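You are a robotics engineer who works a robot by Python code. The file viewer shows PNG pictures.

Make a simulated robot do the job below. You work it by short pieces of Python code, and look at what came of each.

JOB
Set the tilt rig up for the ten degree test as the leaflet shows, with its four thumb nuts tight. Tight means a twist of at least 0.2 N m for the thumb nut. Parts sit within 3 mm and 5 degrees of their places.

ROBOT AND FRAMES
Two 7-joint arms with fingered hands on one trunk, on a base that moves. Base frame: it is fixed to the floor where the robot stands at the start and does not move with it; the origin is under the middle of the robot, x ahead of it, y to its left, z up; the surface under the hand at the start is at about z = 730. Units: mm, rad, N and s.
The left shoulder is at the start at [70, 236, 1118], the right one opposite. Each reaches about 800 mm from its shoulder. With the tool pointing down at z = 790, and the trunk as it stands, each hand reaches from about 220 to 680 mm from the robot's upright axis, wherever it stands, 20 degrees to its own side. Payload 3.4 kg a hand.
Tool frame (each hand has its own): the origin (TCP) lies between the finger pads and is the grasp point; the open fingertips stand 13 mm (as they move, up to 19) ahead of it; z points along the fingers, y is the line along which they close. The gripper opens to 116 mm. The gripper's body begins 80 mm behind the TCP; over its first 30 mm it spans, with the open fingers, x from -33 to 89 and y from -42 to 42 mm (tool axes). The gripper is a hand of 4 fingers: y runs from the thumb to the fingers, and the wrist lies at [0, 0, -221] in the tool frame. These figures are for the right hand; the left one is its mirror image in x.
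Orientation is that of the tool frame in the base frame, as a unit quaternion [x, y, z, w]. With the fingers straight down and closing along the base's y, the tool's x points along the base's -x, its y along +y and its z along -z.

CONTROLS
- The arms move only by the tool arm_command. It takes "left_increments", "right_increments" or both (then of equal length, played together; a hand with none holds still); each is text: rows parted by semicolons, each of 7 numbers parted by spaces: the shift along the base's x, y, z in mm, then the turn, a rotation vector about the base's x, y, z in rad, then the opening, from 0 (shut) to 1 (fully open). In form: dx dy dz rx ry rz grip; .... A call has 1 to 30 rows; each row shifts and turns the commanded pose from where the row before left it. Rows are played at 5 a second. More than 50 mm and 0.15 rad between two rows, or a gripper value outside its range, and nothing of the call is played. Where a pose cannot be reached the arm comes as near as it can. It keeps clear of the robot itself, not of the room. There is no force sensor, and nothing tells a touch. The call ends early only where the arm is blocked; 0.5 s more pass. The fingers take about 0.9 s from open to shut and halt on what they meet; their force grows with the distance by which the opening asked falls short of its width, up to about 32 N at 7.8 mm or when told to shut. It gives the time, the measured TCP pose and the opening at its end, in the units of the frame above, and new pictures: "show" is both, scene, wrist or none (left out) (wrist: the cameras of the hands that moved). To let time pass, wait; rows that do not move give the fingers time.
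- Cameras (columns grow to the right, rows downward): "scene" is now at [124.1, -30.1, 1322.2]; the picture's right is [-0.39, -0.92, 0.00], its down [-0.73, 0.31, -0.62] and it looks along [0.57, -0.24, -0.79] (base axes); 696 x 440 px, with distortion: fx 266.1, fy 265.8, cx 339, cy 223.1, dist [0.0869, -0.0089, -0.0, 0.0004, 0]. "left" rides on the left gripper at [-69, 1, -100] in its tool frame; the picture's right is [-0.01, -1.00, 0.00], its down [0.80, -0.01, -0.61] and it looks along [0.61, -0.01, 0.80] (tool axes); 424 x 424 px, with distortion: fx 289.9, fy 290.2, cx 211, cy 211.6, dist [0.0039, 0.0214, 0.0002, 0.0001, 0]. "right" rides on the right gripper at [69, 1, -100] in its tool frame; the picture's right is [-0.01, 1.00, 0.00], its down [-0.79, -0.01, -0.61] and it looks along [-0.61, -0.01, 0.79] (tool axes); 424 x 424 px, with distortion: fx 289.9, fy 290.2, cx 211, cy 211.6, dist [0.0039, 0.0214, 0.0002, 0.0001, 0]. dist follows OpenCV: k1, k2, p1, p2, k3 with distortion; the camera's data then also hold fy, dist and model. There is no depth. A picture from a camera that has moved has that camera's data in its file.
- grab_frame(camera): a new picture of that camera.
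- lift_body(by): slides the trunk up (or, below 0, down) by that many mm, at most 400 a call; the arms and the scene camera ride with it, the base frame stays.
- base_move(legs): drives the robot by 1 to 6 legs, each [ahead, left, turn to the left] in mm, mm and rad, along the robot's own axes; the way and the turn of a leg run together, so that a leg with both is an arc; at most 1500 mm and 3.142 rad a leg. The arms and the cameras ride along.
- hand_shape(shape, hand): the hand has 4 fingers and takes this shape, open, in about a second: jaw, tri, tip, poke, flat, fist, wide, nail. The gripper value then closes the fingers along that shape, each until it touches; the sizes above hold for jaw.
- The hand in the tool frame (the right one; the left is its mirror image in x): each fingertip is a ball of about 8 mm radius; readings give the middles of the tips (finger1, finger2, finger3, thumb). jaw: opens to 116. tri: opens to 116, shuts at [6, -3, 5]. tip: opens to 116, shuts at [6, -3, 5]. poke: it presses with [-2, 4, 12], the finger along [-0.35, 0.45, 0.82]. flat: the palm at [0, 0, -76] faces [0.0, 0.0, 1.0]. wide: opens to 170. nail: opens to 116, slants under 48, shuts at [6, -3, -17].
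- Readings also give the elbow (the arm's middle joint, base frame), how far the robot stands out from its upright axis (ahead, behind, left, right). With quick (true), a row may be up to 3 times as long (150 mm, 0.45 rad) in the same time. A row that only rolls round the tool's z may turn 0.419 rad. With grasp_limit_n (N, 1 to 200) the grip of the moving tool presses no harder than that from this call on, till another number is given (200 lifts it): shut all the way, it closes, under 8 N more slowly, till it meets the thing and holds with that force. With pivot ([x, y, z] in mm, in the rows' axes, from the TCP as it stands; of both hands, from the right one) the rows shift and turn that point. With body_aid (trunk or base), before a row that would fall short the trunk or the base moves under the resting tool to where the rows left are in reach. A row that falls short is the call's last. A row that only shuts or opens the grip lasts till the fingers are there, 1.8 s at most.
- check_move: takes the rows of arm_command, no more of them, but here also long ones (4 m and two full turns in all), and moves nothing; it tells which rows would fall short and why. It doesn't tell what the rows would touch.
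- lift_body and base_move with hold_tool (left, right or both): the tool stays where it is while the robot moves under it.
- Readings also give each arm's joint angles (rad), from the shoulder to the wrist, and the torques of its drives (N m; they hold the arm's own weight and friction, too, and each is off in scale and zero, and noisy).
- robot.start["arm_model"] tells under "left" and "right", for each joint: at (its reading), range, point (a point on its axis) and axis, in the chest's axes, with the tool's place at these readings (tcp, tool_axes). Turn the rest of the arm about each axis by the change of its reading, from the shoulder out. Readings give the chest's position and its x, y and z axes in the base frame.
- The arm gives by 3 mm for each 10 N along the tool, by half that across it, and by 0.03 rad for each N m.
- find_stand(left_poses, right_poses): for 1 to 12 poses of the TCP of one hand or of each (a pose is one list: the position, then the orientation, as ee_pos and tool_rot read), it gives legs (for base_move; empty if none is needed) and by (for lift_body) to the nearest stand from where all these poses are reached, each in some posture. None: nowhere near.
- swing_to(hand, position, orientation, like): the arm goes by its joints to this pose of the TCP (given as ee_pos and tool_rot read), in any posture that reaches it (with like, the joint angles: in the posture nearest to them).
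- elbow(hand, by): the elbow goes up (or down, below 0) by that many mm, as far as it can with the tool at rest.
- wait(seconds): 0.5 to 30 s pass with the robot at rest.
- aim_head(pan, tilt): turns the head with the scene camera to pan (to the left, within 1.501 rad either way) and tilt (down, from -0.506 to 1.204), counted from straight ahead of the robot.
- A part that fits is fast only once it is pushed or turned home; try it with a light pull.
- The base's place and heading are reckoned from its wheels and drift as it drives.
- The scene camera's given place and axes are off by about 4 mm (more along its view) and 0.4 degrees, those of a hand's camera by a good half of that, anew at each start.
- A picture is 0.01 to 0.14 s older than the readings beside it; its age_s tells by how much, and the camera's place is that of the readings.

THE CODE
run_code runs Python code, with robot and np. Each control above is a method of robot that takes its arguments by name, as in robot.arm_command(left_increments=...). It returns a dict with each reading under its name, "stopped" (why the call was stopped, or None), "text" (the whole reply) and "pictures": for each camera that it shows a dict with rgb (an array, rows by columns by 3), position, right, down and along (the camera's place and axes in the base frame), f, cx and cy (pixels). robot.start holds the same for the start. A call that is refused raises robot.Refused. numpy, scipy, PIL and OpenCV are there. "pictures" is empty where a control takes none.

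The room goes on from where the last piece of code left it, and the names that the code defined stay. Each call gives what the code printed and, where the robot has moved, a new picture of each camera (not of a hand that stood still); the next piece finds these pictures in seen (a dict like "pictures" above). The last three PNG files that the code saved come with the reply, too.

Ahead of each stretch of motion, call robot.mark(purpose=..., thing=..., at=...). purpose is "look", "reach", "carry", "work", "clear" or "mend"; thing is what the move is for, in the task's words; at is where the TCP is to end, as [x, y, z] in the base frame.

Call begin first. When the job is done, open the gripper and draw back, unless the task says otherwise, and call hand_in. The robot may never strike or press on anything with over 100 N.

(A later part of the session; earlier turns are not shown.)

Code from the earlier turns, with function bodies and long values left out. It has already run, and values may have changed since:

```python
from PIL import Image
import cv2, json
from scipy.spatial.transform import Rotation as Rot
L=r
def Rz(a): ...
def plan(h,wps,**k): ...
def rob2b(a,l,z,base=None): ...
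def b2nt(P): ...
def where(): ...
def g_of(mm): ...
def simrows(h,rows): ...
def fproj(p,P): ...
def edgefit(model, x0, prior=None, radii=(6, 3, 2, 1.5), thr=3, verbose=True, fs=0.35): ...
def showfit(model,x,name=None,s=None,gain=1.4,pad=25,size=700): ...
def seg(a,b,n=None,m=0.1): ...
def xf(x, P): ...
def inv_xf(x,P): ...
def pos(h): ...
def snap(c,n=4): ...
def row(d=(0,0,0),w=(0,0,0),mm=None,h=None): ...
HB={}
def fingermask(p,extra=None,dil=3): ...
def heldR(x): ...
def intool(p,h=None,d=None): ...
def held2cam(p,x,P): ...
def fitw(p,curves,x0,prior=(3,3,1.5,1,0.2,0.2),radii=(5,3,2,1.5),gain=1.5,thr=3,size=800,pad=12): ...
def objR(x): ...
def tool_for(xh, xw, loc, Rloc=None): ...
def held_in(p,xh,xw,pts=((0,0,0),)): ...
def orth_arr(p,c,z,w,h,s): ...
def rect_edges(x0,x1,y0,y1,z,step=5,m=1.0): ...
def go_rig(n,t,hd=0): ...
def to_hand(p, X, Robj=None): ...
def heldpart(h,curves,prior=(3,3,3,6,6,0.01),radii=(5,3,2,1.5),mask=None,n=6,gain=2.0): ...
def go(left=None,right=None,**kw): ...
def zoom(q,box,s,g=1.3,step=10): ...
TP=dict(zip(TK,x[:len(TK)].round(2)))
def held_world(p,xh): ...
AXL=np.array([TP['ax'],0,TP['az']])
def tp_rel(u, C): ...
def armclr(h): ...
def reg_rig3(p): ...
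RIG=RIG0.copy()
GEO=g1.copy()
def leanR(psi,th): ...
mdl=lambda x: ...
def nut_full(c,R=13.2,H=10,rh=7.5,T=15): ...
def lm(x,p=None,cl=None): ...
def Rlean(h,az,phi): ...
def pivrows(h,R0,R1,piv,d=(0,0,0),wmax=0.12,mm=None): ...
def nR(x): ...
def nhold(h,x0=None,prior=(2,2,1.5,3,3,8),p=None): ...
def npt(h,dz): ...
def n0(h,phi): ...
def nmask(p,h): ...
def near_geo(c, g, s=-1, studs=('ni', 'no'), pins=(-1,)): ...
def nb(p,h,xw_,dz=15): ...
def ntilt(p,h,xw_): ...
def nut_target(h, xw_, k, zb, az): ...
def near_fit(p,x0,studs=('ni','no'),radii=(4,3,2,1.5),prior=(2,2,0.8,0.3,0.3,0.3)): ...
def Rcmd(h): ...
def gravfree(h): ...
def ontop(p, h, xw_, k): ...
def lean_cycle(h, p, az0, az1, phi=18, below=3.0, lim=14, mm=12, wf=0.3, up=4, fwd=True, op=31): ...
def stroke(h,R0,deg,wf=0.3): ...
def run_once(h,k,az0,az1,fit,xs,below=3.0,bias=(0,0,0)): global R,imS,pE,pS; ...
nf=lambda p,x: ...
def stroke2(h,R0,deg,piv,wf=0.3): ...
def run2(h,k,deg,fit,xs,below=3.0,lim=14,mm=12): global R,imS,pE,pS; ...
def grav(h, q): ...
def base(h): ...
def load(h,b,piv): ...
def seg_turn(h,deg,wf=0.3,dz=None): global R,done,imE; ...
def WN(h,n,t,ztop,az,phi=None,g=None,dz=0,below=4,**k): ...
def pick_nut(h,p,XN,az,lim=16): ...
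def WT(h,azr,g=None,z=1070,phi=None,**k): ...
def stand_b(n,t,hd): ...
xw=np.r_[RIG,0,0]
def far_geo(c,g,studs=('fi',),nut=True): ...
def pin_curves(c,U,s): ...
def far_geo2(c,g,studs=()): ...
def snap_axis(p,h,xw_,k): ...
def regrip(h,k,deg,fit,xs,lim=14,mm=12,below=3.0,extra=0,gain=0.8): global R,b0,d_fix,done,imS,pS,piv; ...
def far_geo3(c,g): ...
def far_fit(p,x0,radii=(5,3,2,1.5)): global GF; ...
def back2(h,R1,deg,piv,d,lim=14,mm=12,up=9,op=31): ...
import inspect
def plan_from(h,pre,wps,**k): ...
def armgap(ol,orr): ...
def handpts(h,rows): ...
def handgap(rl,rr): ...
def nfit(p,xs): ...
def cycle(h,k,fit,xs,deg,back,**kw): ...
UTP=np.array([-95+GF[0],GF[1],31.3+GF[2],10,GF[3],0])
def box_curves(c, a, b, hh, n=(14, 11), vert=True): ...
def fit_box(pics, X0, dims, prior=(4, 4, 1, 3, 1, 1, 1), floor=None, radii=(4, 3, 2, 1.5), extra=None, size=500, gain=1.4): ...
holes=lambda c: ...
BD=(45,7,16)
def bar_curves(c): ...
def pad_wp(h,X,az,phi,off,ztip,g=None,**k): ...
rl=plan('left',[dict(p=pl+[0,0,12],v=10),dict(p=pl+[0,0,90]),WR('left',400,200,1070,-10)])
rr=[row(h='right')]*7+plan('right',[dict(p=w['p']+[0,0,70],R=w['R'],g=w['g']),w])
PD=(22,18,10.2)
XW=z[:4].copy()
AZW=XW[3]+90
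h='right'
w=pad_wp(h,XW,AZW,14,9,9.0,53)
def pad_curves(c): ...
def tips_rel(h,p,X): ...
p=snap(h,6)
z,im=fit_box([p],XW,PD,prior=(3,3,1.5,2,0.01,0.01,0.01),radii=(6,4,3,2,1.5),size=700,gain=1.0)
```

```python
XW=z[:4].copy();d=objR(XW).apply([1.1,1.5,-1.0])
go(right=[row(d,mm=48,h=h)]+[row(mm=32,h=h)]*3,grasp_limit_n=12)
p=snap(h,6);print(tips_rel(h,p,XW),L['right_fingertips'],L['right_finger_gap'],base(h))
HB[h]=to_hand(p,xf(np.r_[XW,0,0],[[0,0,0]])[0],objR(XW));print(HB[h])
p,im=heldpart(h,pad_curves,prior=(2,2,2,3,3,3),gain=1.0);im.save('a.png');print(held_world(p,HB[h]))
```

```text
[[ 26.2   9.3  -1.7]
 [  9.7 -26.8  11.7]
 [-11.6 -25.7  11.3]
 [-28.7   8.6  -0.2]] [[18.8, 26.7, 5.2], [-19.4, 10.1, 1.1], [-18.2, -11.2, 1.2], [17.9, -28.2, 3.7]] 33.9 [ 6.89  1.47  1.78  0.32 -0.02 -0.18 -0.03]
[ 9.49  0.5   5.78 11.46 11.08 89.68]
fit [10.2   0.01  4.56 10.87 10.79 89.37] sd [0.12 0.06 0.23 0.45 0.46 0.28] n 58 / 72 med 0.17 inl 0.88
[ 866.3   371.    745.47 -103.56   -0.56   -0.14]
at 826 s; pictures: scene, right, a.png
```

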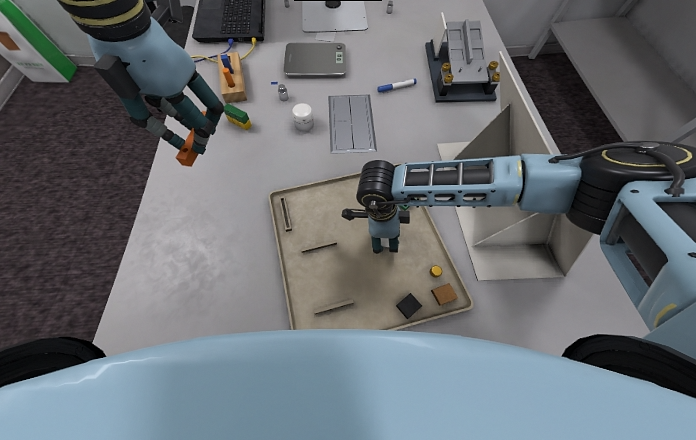

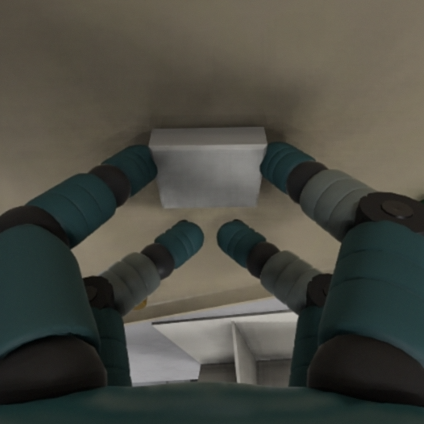

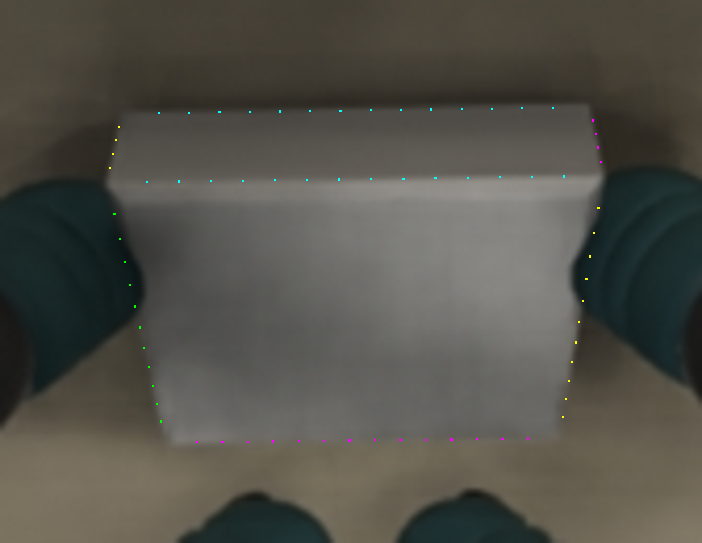

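```python
robot.mark(purpose='carry',thing='white pad',at=[float(v) for v in rob2b(400,-200,1070)])
go(right=[row((0,0,4),h=h),row((0,0,8),h=h),row((0,0,10),h=h)])
p,im=heldpart(h,pad_curves,prior=(2,2,2,3,3,3),gain=1.0);im.save('a.png');print(held_world(p,HB[h]),L['right_fingertips'])
```

```text
fit [10.33 -0.09  4.61 11.99 10.88 89.45] sd [0.13 0.07 0.24 0.47 0.45 0.27] n 57 / 72 med 0.22 inl 0.95
[ 865.19  372.17  765.45 -103.81    0.25    0.53] [[18.8, 26.7, 5.2], [-19.4, 10.1, 1.1], [-18.2, -11.2, 1.2], [17.9, -28.2, 3.7]]
at 827 s; pictures: scene, right, a.png
```

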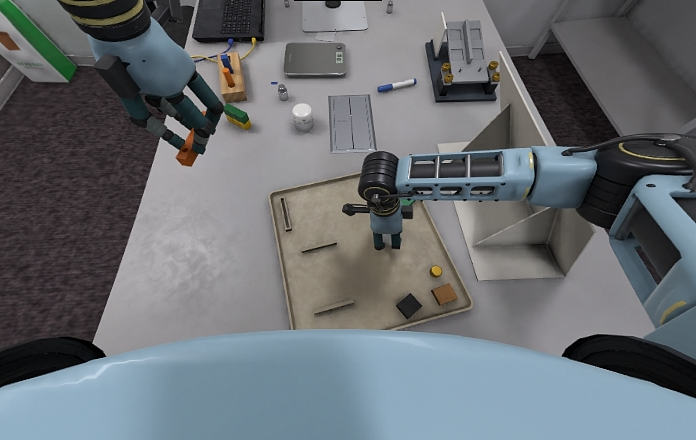

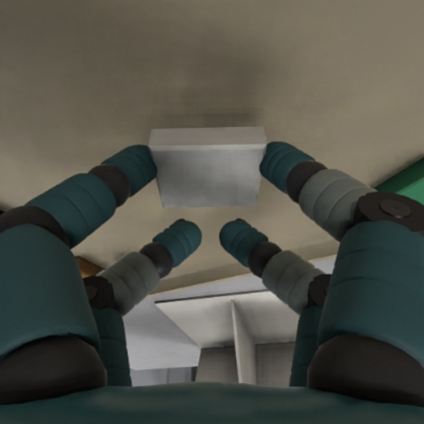

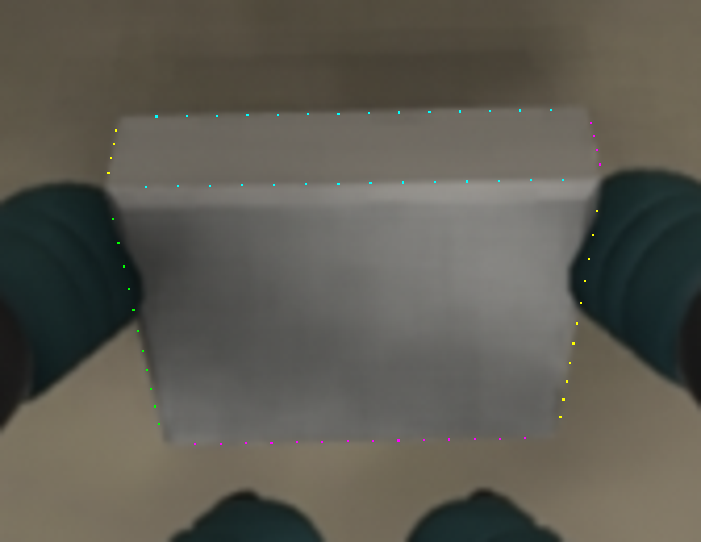

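```python
pr_=pos(h)
rr=plan(h,[dict(p=pr_+[0,0,70]),WT(h,85,phi=14)]);o=simrows(h,rr);print(handgap(None,rr))
go(right=rr)
p,im=heldpart(h,pad_curves,prior=(2,2,2,3,3,3),gain=1.0);im.save('a.png');print(L['right_fingertips'])
ps=snap('scene',8);TREF=orth_arr(ps,(930,360),744,480,480,1.0);Image.fromarray(np.clip(TREF*1.2,0,255).astype(np.uint8)).save('b.png')
```

```text
right rows 9 err 0.0/0.000 clr 37 q [ 1.73  0.81 -1.42  2.   -1.42  2.   -1.86] elb [ 577.  497. 1220.]
[283. 277. 276. 271. 273. 281. 295. 301. 303.]
fit [10.34 -0.09  4.66 12.75 10.84 89.93] sd [0.14 0.07 0.25 0.51 0.52 0.41] n 58 / 72 med 0.25 inl 0.81
[[18.8, 26.7, 5.2], [-18.5, 12.5, 1.6], [-19.3, -11.7, 1.2], [17.9, -28.2, 3.7]]
at 830 s; pictures: scene, right, a.png, b.png
```

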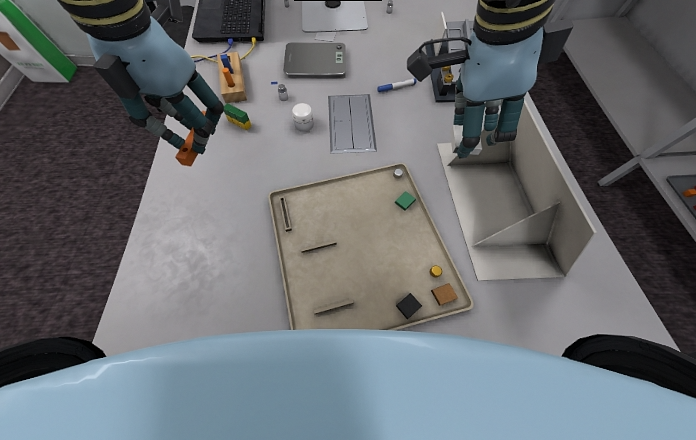

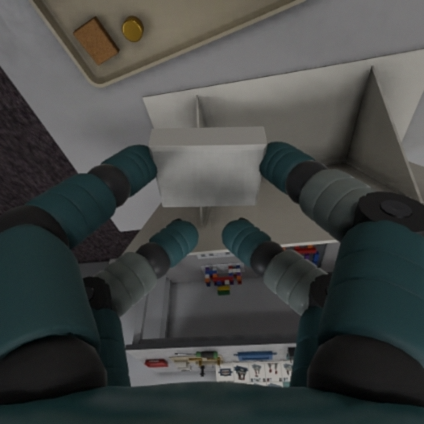

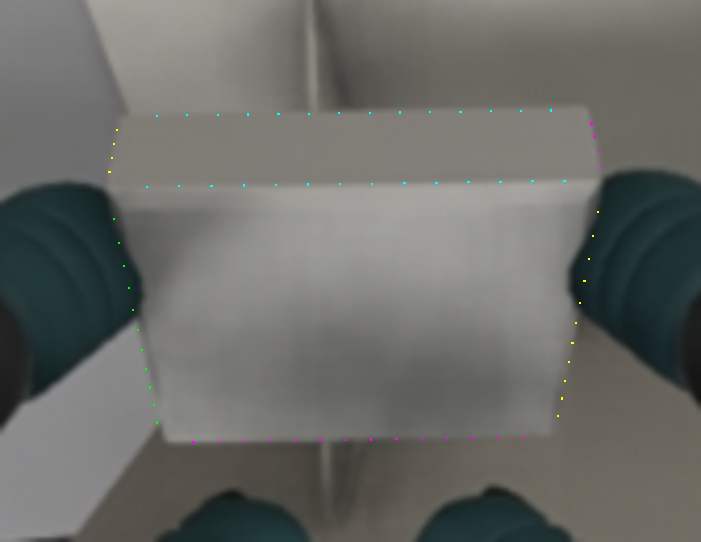

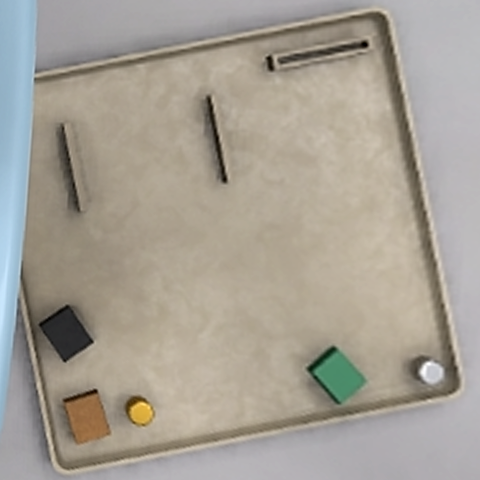

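```python
robot.mark(purpose='carry',thing='orange bar and white pad',at=[float(v) for v in xf(xw,[[-79,0,60]])[0]])
ps=go_rig(108,-250);im=reg_rig3(ps);print(where(),RIG,xw);im.save('b.png')
p,im=heldpart('right',pad_curves,prior=(2,2,2,4,4,3),gain=1.0);im.save('a.png');print(L['right_fingertips'])
pL,im=heldpart('left',bar_curves,prior=(2,2,2,3,3,3),gain=1.2)
```

```text
match 0.92 -1.0
coarse [ 536.97 -231.71  741.3   -93.2 ]
fit [ 535.06 -234.65  741.34  -93.5    -0.     -0.  ] sd [0.21 0.17 0.27 0.11 0.01 0.01] n 138 / 138 med 0.14 inl 0.98
reg PSI -0.4656 ORG [-180.24  139.22    0.  ] res [0. 0. 0.]
robot [ 101.3  -248.05   -0.77]
[ 101.3  -248.05   -0.77] [ 515.46 -265.19  741.3   -94.2 ] [ 515.46 -265.19  741.3   -94.2     0.      0.  ]
fit [10.27 -0.01  5.5  12.66 11.75 89.1 ] sd [0.11 0.06 0.25 0.54 0.51 0.27] n 56 / 72 med 0.16 inl 0.75
[[18.8, 26.7, 5.2], [-19.4, 12.9, 2.2], [-19.0, -13.6, 1.3], [17.9, -28.2, 3.7]]
fit [-0.41  0.1   0.87  0.03  0.19  0.65] sd [0.09 0.04 0.22 0.69 0.21 0.08] n 87 / 102 med 0.13 inl 1.0
at 841 s; pictures: scene, right, left, b.png, a.png
```

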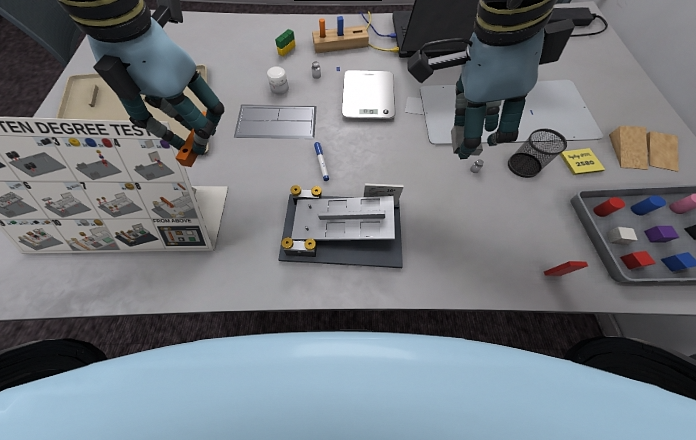

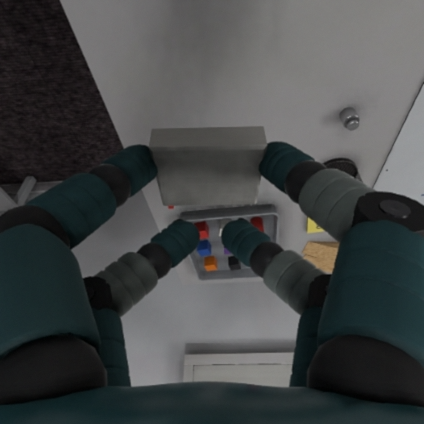

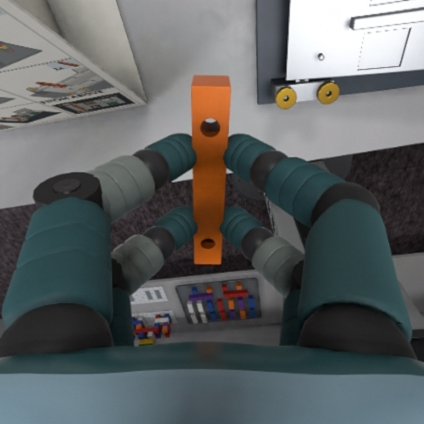

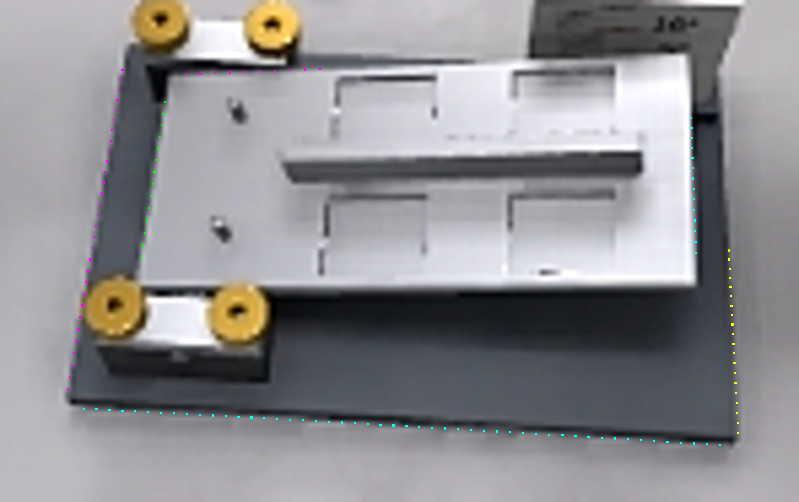

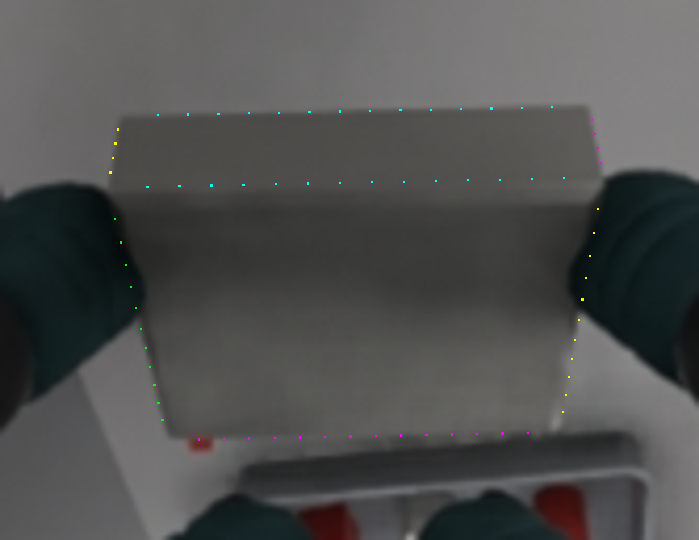

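```python
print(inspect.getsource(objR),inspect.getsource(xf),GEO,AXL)
XP=np.r_[b2nt(xf(xw,tp_rel(UTP,[[0,0,0]]))[0]),xw[3]+UTP[4],0,-10]
print(XP,xf(XP,[[100,30,5]])-xf(xw,tp_rel(UTP,[[100,30,5]])))
PINX,PINY=17.5+GEO[11],GEO[12];RB=Rz(-np.pi/2);h='left'
P,Rt=tool_for(HB[h],XP,[PINX,PINY,16+27],RB);up=objR(XP).apply([0,0,1])
rl=plan(h,[dict(p=P+up*60,R=Rt),dict(p=P,R=Rt)]);o=simrows(h,rl);print(handgap(rl,None))
robot.mark(purpose='carry',thing='orange bar',at=[float(v) for v in P-up*27])
if handgap(rl,None).min()>150:
    go(left=rl)
    p,im=heldpart(h,bar_curves,prior=(1,1,1,2,2,2),gain=1.2)
    Image.fromarray(np.clip(p['rgb']*1.0,0,255).astype(np.uint8)).resize((1060,1060),Image.BICUBIC).save('a.png')
```

```text
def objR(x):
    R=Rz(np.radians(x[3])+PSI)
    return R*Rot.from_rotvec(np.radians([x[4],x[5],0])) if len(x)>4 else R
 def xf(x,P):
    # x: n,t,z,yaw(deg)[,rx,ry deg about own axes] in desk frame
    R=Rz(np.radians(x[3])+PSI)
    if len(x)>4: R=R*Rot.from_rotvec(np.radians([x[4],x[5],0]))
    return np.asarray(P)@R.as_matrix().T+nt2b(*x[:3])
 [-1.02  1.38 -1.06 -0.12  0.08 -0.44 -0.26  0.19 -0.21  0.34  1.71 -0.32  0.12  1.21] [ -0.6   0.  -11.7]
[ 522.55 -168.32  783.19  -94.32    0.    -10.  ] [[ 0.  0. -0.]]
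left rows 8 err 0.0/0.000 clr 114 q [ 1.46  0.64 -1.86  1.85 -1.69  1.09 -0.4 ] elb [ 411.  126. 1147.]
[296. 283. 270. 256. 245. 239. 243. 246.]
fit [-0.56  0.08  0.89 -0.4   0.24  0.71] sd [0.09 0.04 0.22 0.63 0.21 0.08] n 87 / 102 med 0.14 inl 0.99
at 843 s; pictures: scene, left, a.png
```

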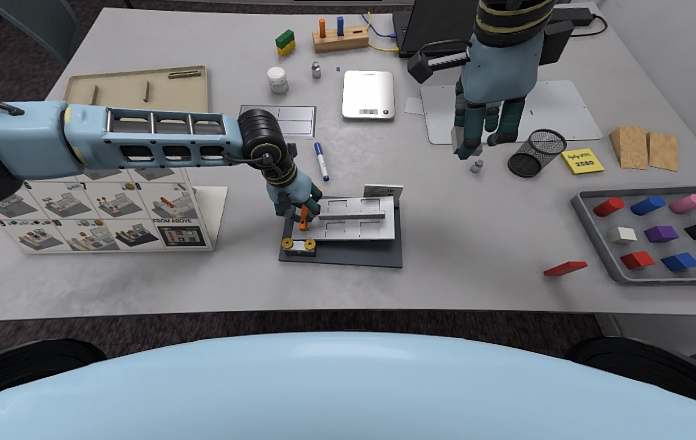

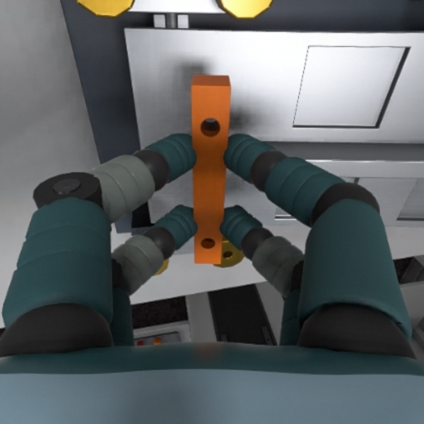

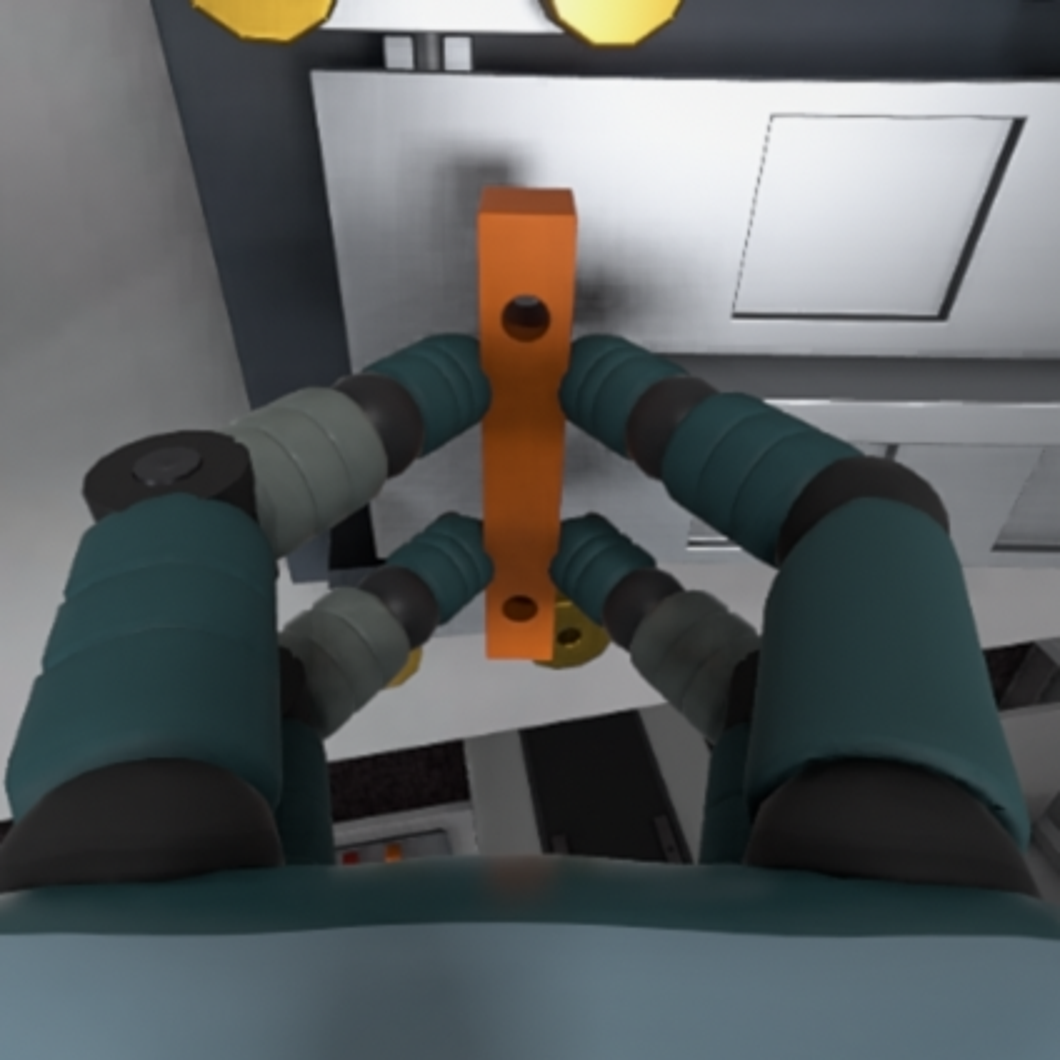

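```python
PDEP=3.0
def pocket_curves(c,px,s,n=(12,10),walls=True):
    y=s*TP['py'];a,b=TP['pl'],TP['pw'];out=rect_edges(px-a,px+a,y-b,y+b,0,n)
    if walls:
        for sx in(1,-1):
            if sx*(px+sx*a-c[0])>0.3*c[2]: out.append(seg([px+sx*a,y-b,-PDEP],[px+sx*a,y+b,-PDEP],n[1],0.12))
        for sy in(1,-1):
            if sy*(y+sy*b-c[1])>0.3*c[2]: out.append(seg([px-a,y+sy*b,-PDEP],[px+a,y+sy*b,-PDEP],n[0],0.12))
    return out
def plate_curves(c,pockets=((0,1),),sides=(1,),low=True,high=False,rib=True):
    out=[seg([TP['x0'],s*55,0],[TP['x1'],s*55,0],70,0.01) for s in sides]
    if low: out.append(seg([TP['x0'],-55,0],[TP['x0'],55,0],36,0.02))
    if high: out.append(seg([TP['x1'],-55,0],[TP['x1'],55,0],36,0.02))
    if rib:
        s=1 if c[1]>0 else -1
        out+=[seg([TP['r0'],k*TP['rw'],TP['rh']],[TP['r1'],k*TP['rw'],TP['rh']],40,0.03) for k in(1,-1)]
        if abs(c[1])>15: out.append(seg([TP['r0'],s*TP['rw'],0],[TP['r1'],s*TP['rw'],0],40,0.03))
    for i,s in pockets: out+=pocket_curves(c,(TP['p1'],TP['p2'])[i],s)
    return out
def box_uv(p,xh,D): return held2cam(p,xh,[[i*D[0],j*D[1],-k*D[2]] for i in(1,-1) for j in(1,-1) for k in(0,1)])
def hmask(p,h,D,dil=3):
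    m=fingermask(p,dil=0).astype(np.uint8);m=cv2.morphologyEx(m,cv2.MORPH_OPEN,np.ones((5,5)));m[:120]=0
    o=np.zeros((424,424),np.uint8)
    if D is not None: cv2.fillConvexPoly(o,cv2.convexHull(box_uv(p,HB[h],D).round().astype(np.int32)),1)
    # finger links from the tip readings
    dv=9 if h=='right' else 0;T=np.array(L[h+'_fingertips']);uv=fproj(intool(p),T)
    for t_,u in zip(T,uv):
        s=1 if u[0]>211 else -1;cam=abs(t_[0]-intool(p)['position'][0])<69
        kn=(211+s*(150+0.35*max(abs(u[0]-211)-35,0)),196+dv) if cam else (211+s*112,268+dv)
        cv2.line(o,(int(u[0]),int(u[1])),(int(kn[0]),int(kn[1])),1,54 if cam else 44)
    for s in(1,-1): cv2.fillPoly(o,[np.array([[211+s*95,205+dv],[211+s*215,175+dv],[211+s*215,424],[211+s*72,424],[211+s*72,280]],np.int32)],1)
    o[338+4*dv:]=1
    p['mask']=cv2.dilate(o|m,np.ones((2*dil+1,)*2))>0;return p['mask']
def fit_plate(p,X0,prior=(3,3,1.5,1,0.4,0.4),radii=(6,4,3,2,1.5),gain=1.0,**k):
    cs=plate_curves(inv_xf(X0,p['position']),**k);return fitw(p,lambda c:cs,X0,prior=prior,radii=radii,size=1000,gain=gain)
hmask(p,h,BD);x,im=fit_plate(p,XP,sides=(1,-1),pockets=((0,1),(0,-1),(1,-1)));im.save('a.png')
HOL=[[-30,0,-16],[30,0,-16]]
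def rel_rot(p,xh,X,Rloc): return np.degrees((objR(X).inv()*p['tR']*Rot.from_matrix(heldR(xh))*Rloc.inv()).as_rotvec()).round(2)
print(held_in(p,HB[h],x,HOL)[0],rel_rot(p,HB[h],x,RB))
a=np.clip(p['rgb'],0,255).astype(np.uint8).copy();a[p['mask']]//=3;Image.fromarray(a).save('b.png')
```

```text
fit [ 522.82 -167.04  781.15  -94.46    0.09   -9.95] sd [0.05 0.05 0.24 0.05 0.19 0.16] n 156 / 494 med 0.14 inl 0.81
[[ 18.12  28.13  28.04]
 [ 17.82 -31.87  28.17]] [-0.12  0.62 -0.28]
at 843 s; pictures: a.png, b.png
```

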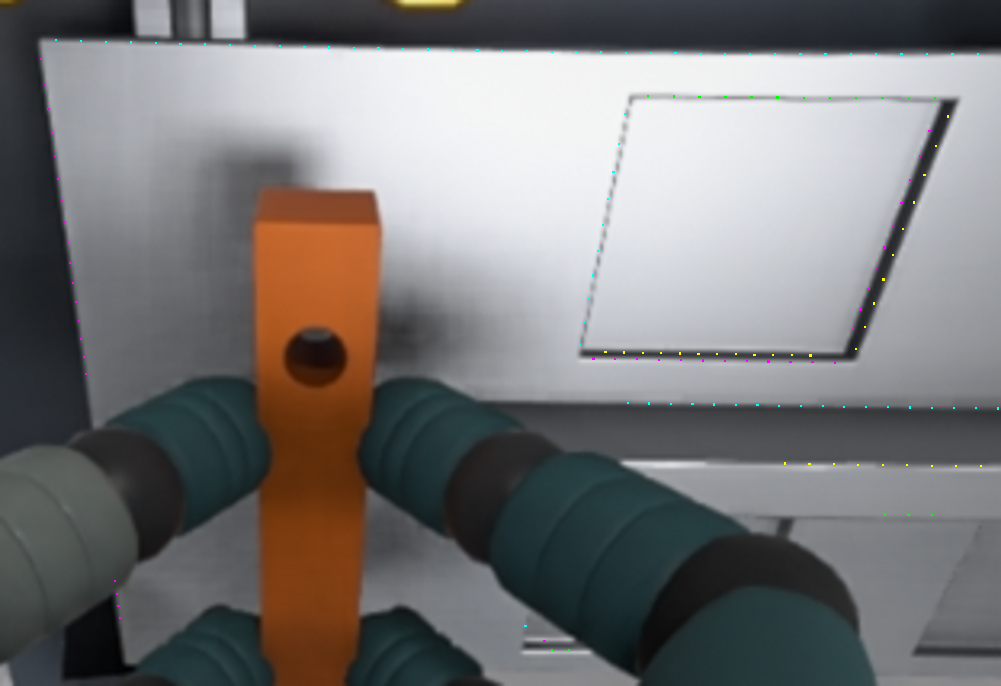

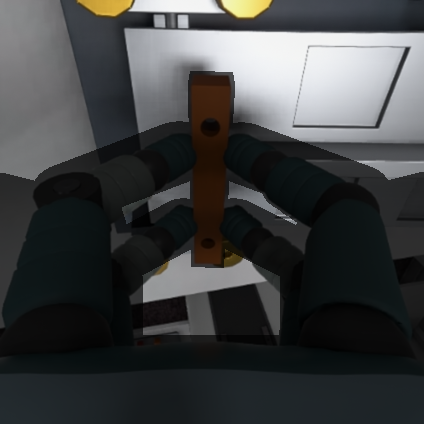

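```python
TP0=dict(TP);keys=['x0','p1','pl','py','pw','rw','rh'];cc=inv_xf(x,p['position'])
def mdl(z):
    global PDEP
    for k,v in zip(keys,z[6:]):TP[k]=v
    PDEP=z[-1];return [(p,xf(z[:6],C)) for C in plate_curves(cc,sides=(1,-1),pockets=((0,1),(0,-1)))]
z0=np.r_[x,[TP0[k] for k in keys],3.0];z0[7]+=0.3;z0[8]+=0.3
z=edgefit(mdl,z0,prior=np.r_[2,2,1.5,1,.3,.3,0.01,.6,.6,.6,.6,.4,.6,1],radii=(1.5,1.2,1.0),thr=2);print(dict(zip(keys+['dep'],z[6:].round(2))))
ims=showfit(lambda z:[it for it in mdl(z)][6:12],z,None,gain=0.9,size=900,pad=8);ims[0].save('a.png')
print(held_in(p,HB[h],z[:6],HOL)[0],rel_rot(p,HB[h],z[:6],RB))
```

```text
fit [ 522.83 -167.02  781.28  -94.52    0.04   -9.89  -20.49   84.66   23.08   31.18   19.03    4.42   21.73    4.18] sd [0.07 0.09 0.48 0.05 0.21 0.24 0.01 0.27 0.09 0.07 0.06 0.09 0.28 0.17] n 156 / 428 med 0.08 inl 0.99
{'x0': np.float64(-20.49), 'p1': np.float64(84.66), 'pl': np.float64(23.08), 'py': np.float64(31.18), 'pw': np.float64(19.03), 'rw': np.float64(4.42), 'rh': np.float64(21.73), 'dep': np.float64(4.18)}
[[ 18.06  28.1   27.96]
 [ 17.82 -31.9   28.02]] [-0.06  0.56 -0.22]
at 843 s; pictures: a.png
```

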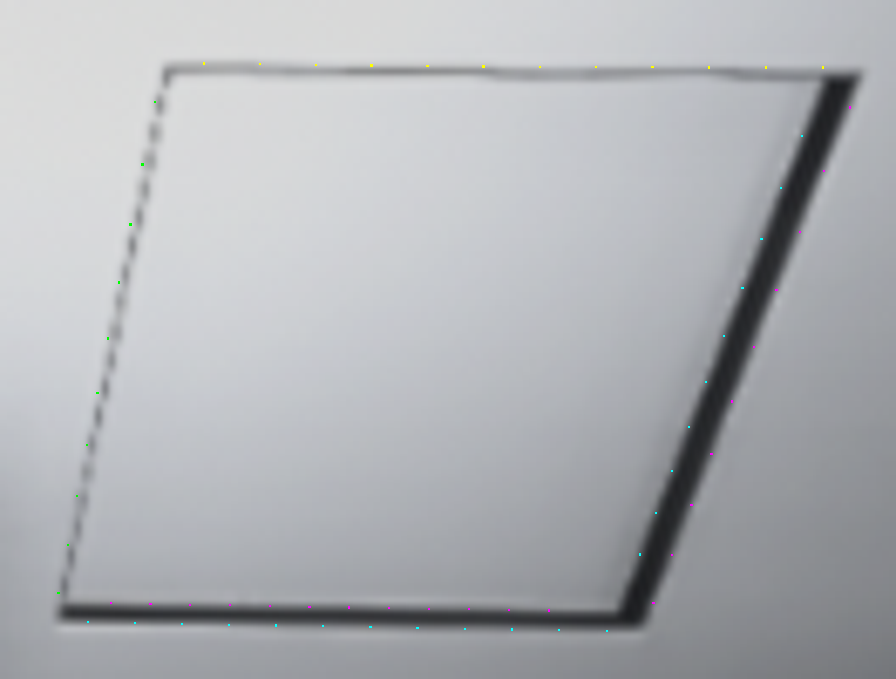

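```python
TP.update(p1=84.6,pl=23.0,py=31.1,pw=19.0,rw=4.4,rh=21.7);PDEP=4.0;XPl=z[:6].copy();PINX,PINY=17.4,0.0
def correct(h,p,X,loc,Rloc,gain=(1,1,1),rg=1.0,n=2,show=True):
    # rows that take the held part's origin to loc (frame X), from the pose measured in picture p
    cur=held_in(p,HB[h],X)[0][0];d=(np.array(loc)-cur)*gain;w=-np.radians(rel_rot(p,HB[h],X,Rloc))*rg
    Ro=objR(X);w=Ro.apply(w);d=Ro.apply(d);v=p['tR'].apply(HB[h][:3]);d=d+v-Rot.from_rotvec(w).apply(v)
    f=[1] if n==1 else [0.6,0.4] if n==2 else [0.4,0.4,0.2]
    return [row(d*k,w*k,h=h) for k in f]
go(left=correct(h,p,XPl,[PINX,PINY,16+16.2],RB,rg=0.8))
def look_bar():
    global p,XPl
    p,im=heldpart(h,bar_curves,prior=(0.7,0.7,0.7,1.5,1.5,1.5),gain=1.2);hmask(p,h,BD)
    XPl,im=fit_plate(p,XPl,sides=(1,-1),pockets=((0,1),(0,-1)),radii=(4,3,2,1.5));im.save('a.png')
    print(held_in(p,HB[h],XPl,HOL)[0],rel_rot(p,HB[h],XPl,RB))
    zoom(p,(180,100,240,160),12,1.6).save('b.png')
look_bar()
```

```text
fit [-0.56  0.07  0.91 -0.35  0.26  0.69] sd [0.09 0.04 0.22 0.63 0.21 0.08] n 87 / 102 med 0.14 inl 1.0
fit [ 522.72 -167.65  782.28  -94.4     0.06  -10.1 ] sd [0.05 0.05 0.24 0.05 0.2  0.15] n 129 / 428 med 0.11 inl 1.0
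[[ 16.93  30.71  15.38]
 [ 17.23 -29.29  15.26]] [ 0.12 -0.05  0.29]
at 843 s; pictures: scene, left, a.png, b.png
```

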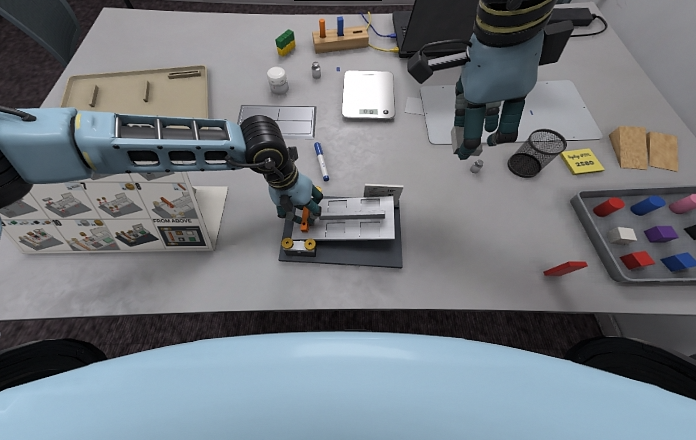

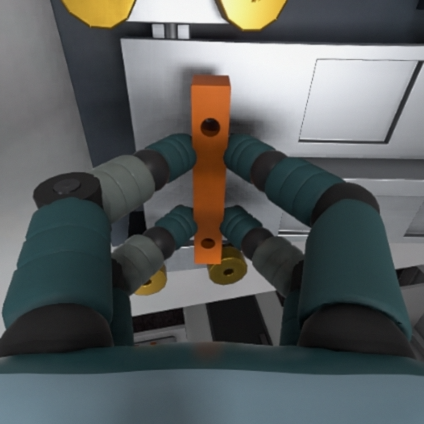

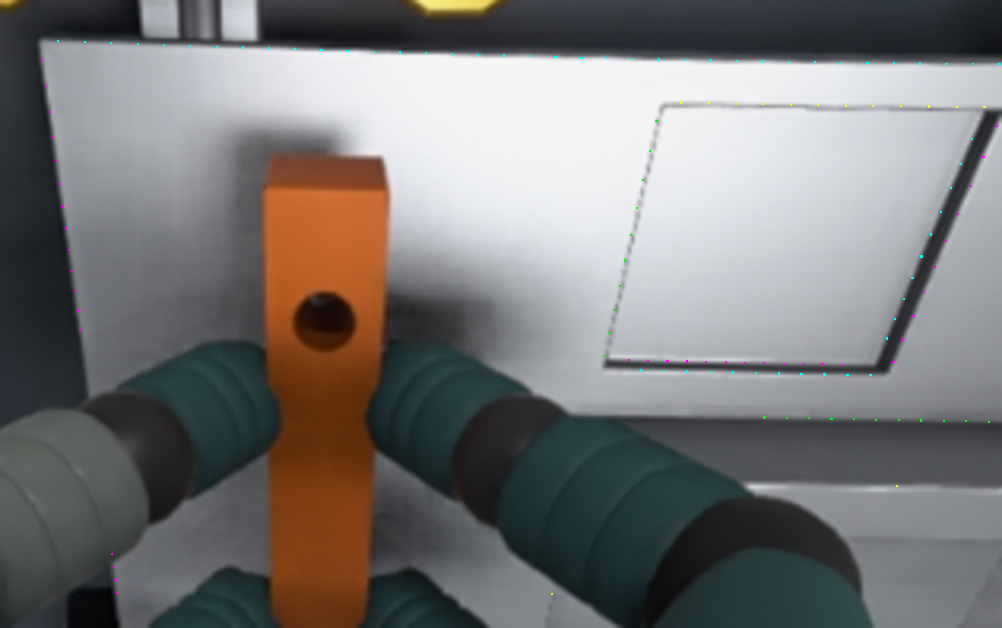

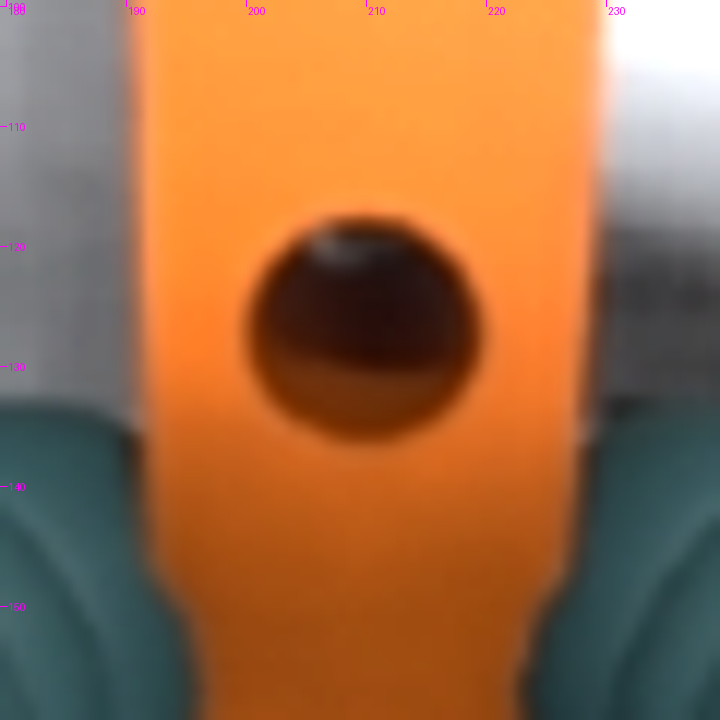

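```python
b0=base(h);Rp=objR(XPl)
go(left=[row(Rp.apply(d),h=h) for d in([0.25,-0.5,-1],[0,0,-2.5],[0,0,-3])])
look_bar();print(load(h,b0,[0,0,5]))
```

```text
fit [-0.6  -0.23  0.22 -1.13  1.39  1.64] sd [0.13 0.04 0.28 0.62 0.26 0.09] n 82 / 102 med 0.18 inl 0.95
fit [ 522.85 -168.81  782.44  -94.37    0.12  -10.16] sd [0.05 0.05 0.25 0.05 0.22 0.15] n 116 / 428 med 0.11 inl 1.0
[[ 18.2   30.4    8.5 ]
 [ 17.53 -29.58   9.59]] [-1.04  0.84 -0.65]
(array([ 0.1,  0.1, -0.9]), -0.013)
at 845 s; pictures: scene, left, a.png, b.png
```

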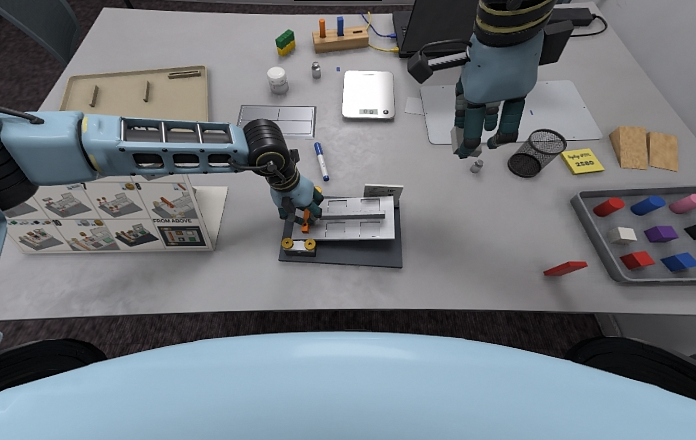

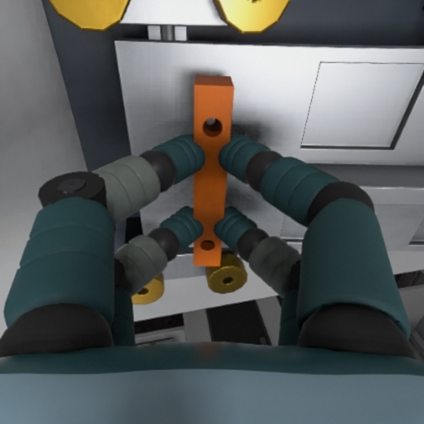

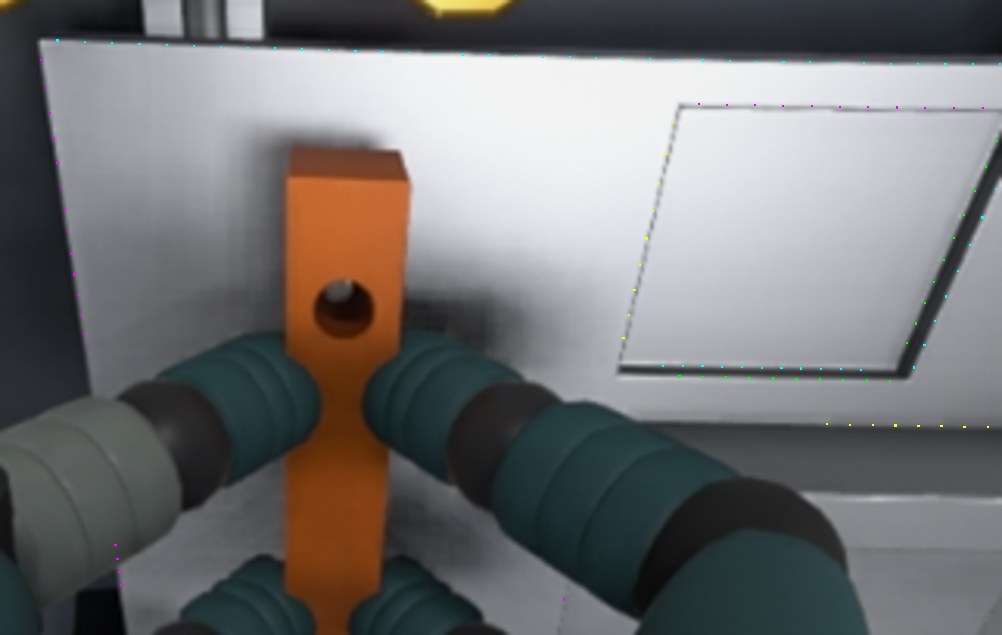

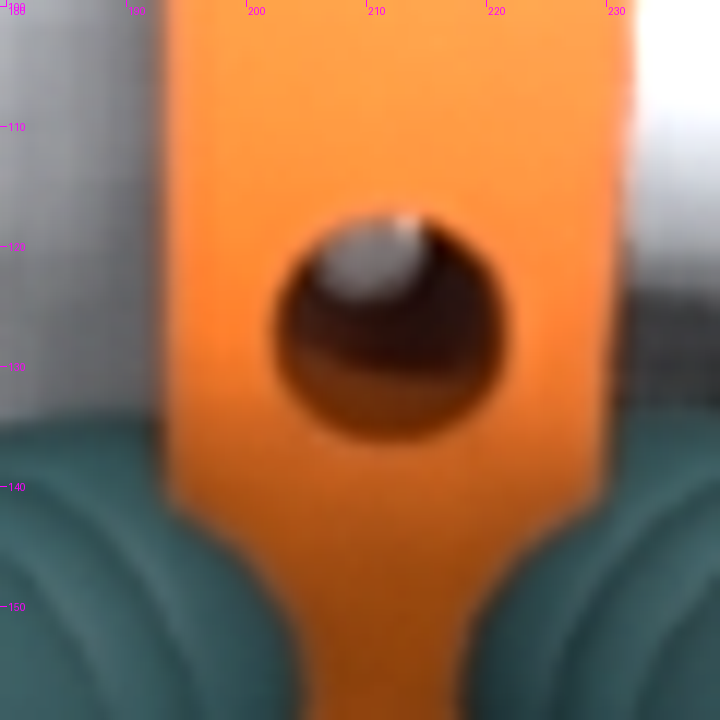

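```python
print(L['left_fingertips'])
w=Rp.apply(np.radians([0.8,-0.4,0.3]))
go(left=[row(Rp.apply([-0.3,-0.2,-3.5]),w,h=h),row(Rp.apply([0,0,-3.5]),h=h),row(Rp.apply([0,0,-2.2]),h=h)])
look_bar();print(load(h,b0,[0,0,5]),L['left_fingertips'])
```

```text
[[-19.3, 7.3, 2.9], [19.6, 8.3, 2.6], [18.6, -9.3, 2.8], [-18.8, -10.0, 3.8]]
fit [-0.62 -0.23  0.02 -1.75  1.27  1.62] sd [0.09 0.04 0.21 0.63 0.21 0.09] n 82 / 102 med 0.15 inl 0.98
fit [ 523.03 -168.25  783.17  -94.42   -0.21  -10.12] sd [0.05 0.05 0.21 0.05 0.18 0.14] n 101 / 428 med 0.12 inl 1.0
[[ 18.03  30.55   0.6 ]
 [ 17.81 -29.45   0.84]] [-0.23  0.96 -0.21]
(array([-1.4, -0.3,  0.2]), 0.019) [[-19.3, 7.3, 2.9], [19.6, 8.3, 2.6], [18.6, -9.3, 2.8], [-18.8, -10.0, 3.8]]
at 846 s; pictures: scene, left, a.png, b.png
```

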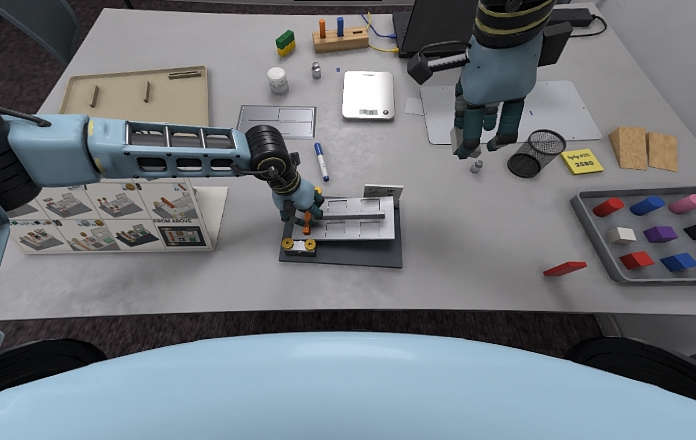

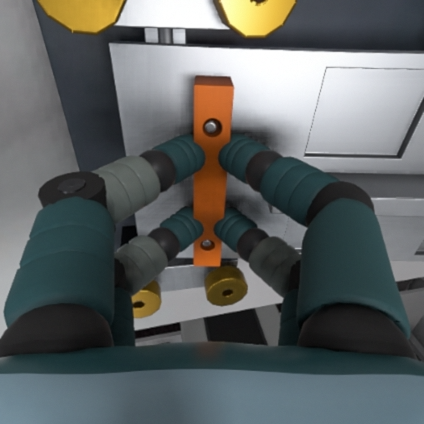

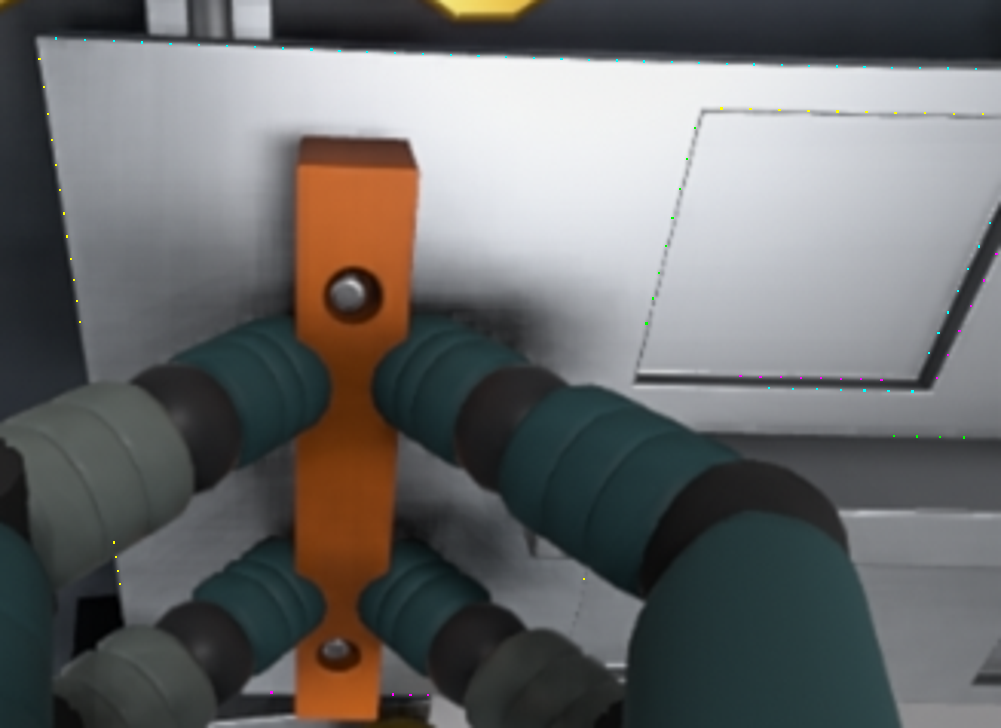

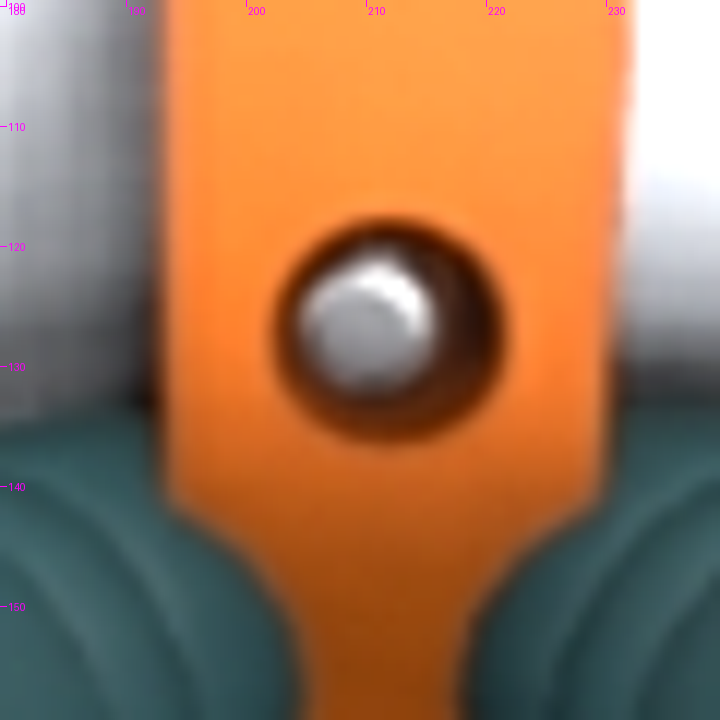

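```python
go(left=[row(Rp.apply([-0.2,-0.3,-1.2]),h=h),row(Rp.apply([0,0,-0.8]),h=h)])
look_bar();print(load(h,b0,[0,0,5]),L['left_fingertips'])
pR,im=heldpart('right',pad_curves,prior=(2,2,2,4,4,3),gain=1.0)
```

```text
fit [-0.62 -0.16 -0.1  -1.96  1.27  1.62] sd [0.08 0.04 0.21 0.68 0.21 0.09] n 83 / 102 med 0.13 inl 0.95
fit [ 523.03 -168.27  783.35  -94.44   -0.31  -10.07] sd [0.05 0.05 0.18 0.04 0.14 0.14] n 101 / 428 med 0.12 inl 1.0
[[ 17.95  30.53   0.25]
 [ 17.74 -29.47   0.31]] [-0.06  1.09 -0.2 ]
(array([-0.4,  0.2,  2.5]), -0.012) [[-19.3, 7.3, 2.9], [19.6, 8.3, 2.6], [18.6, -9.3, 2.8], [-18.8, -10.0, 3.8]]
fit [10.14  0.1   4.46 11.83 15.8  86.82] sd [0.57 0.14 0.98 0.62 1.25 0.82] n 45 / 72 med 0.3 inl 0.58
at 847 s; pictures: scene, a.png, b.png
```

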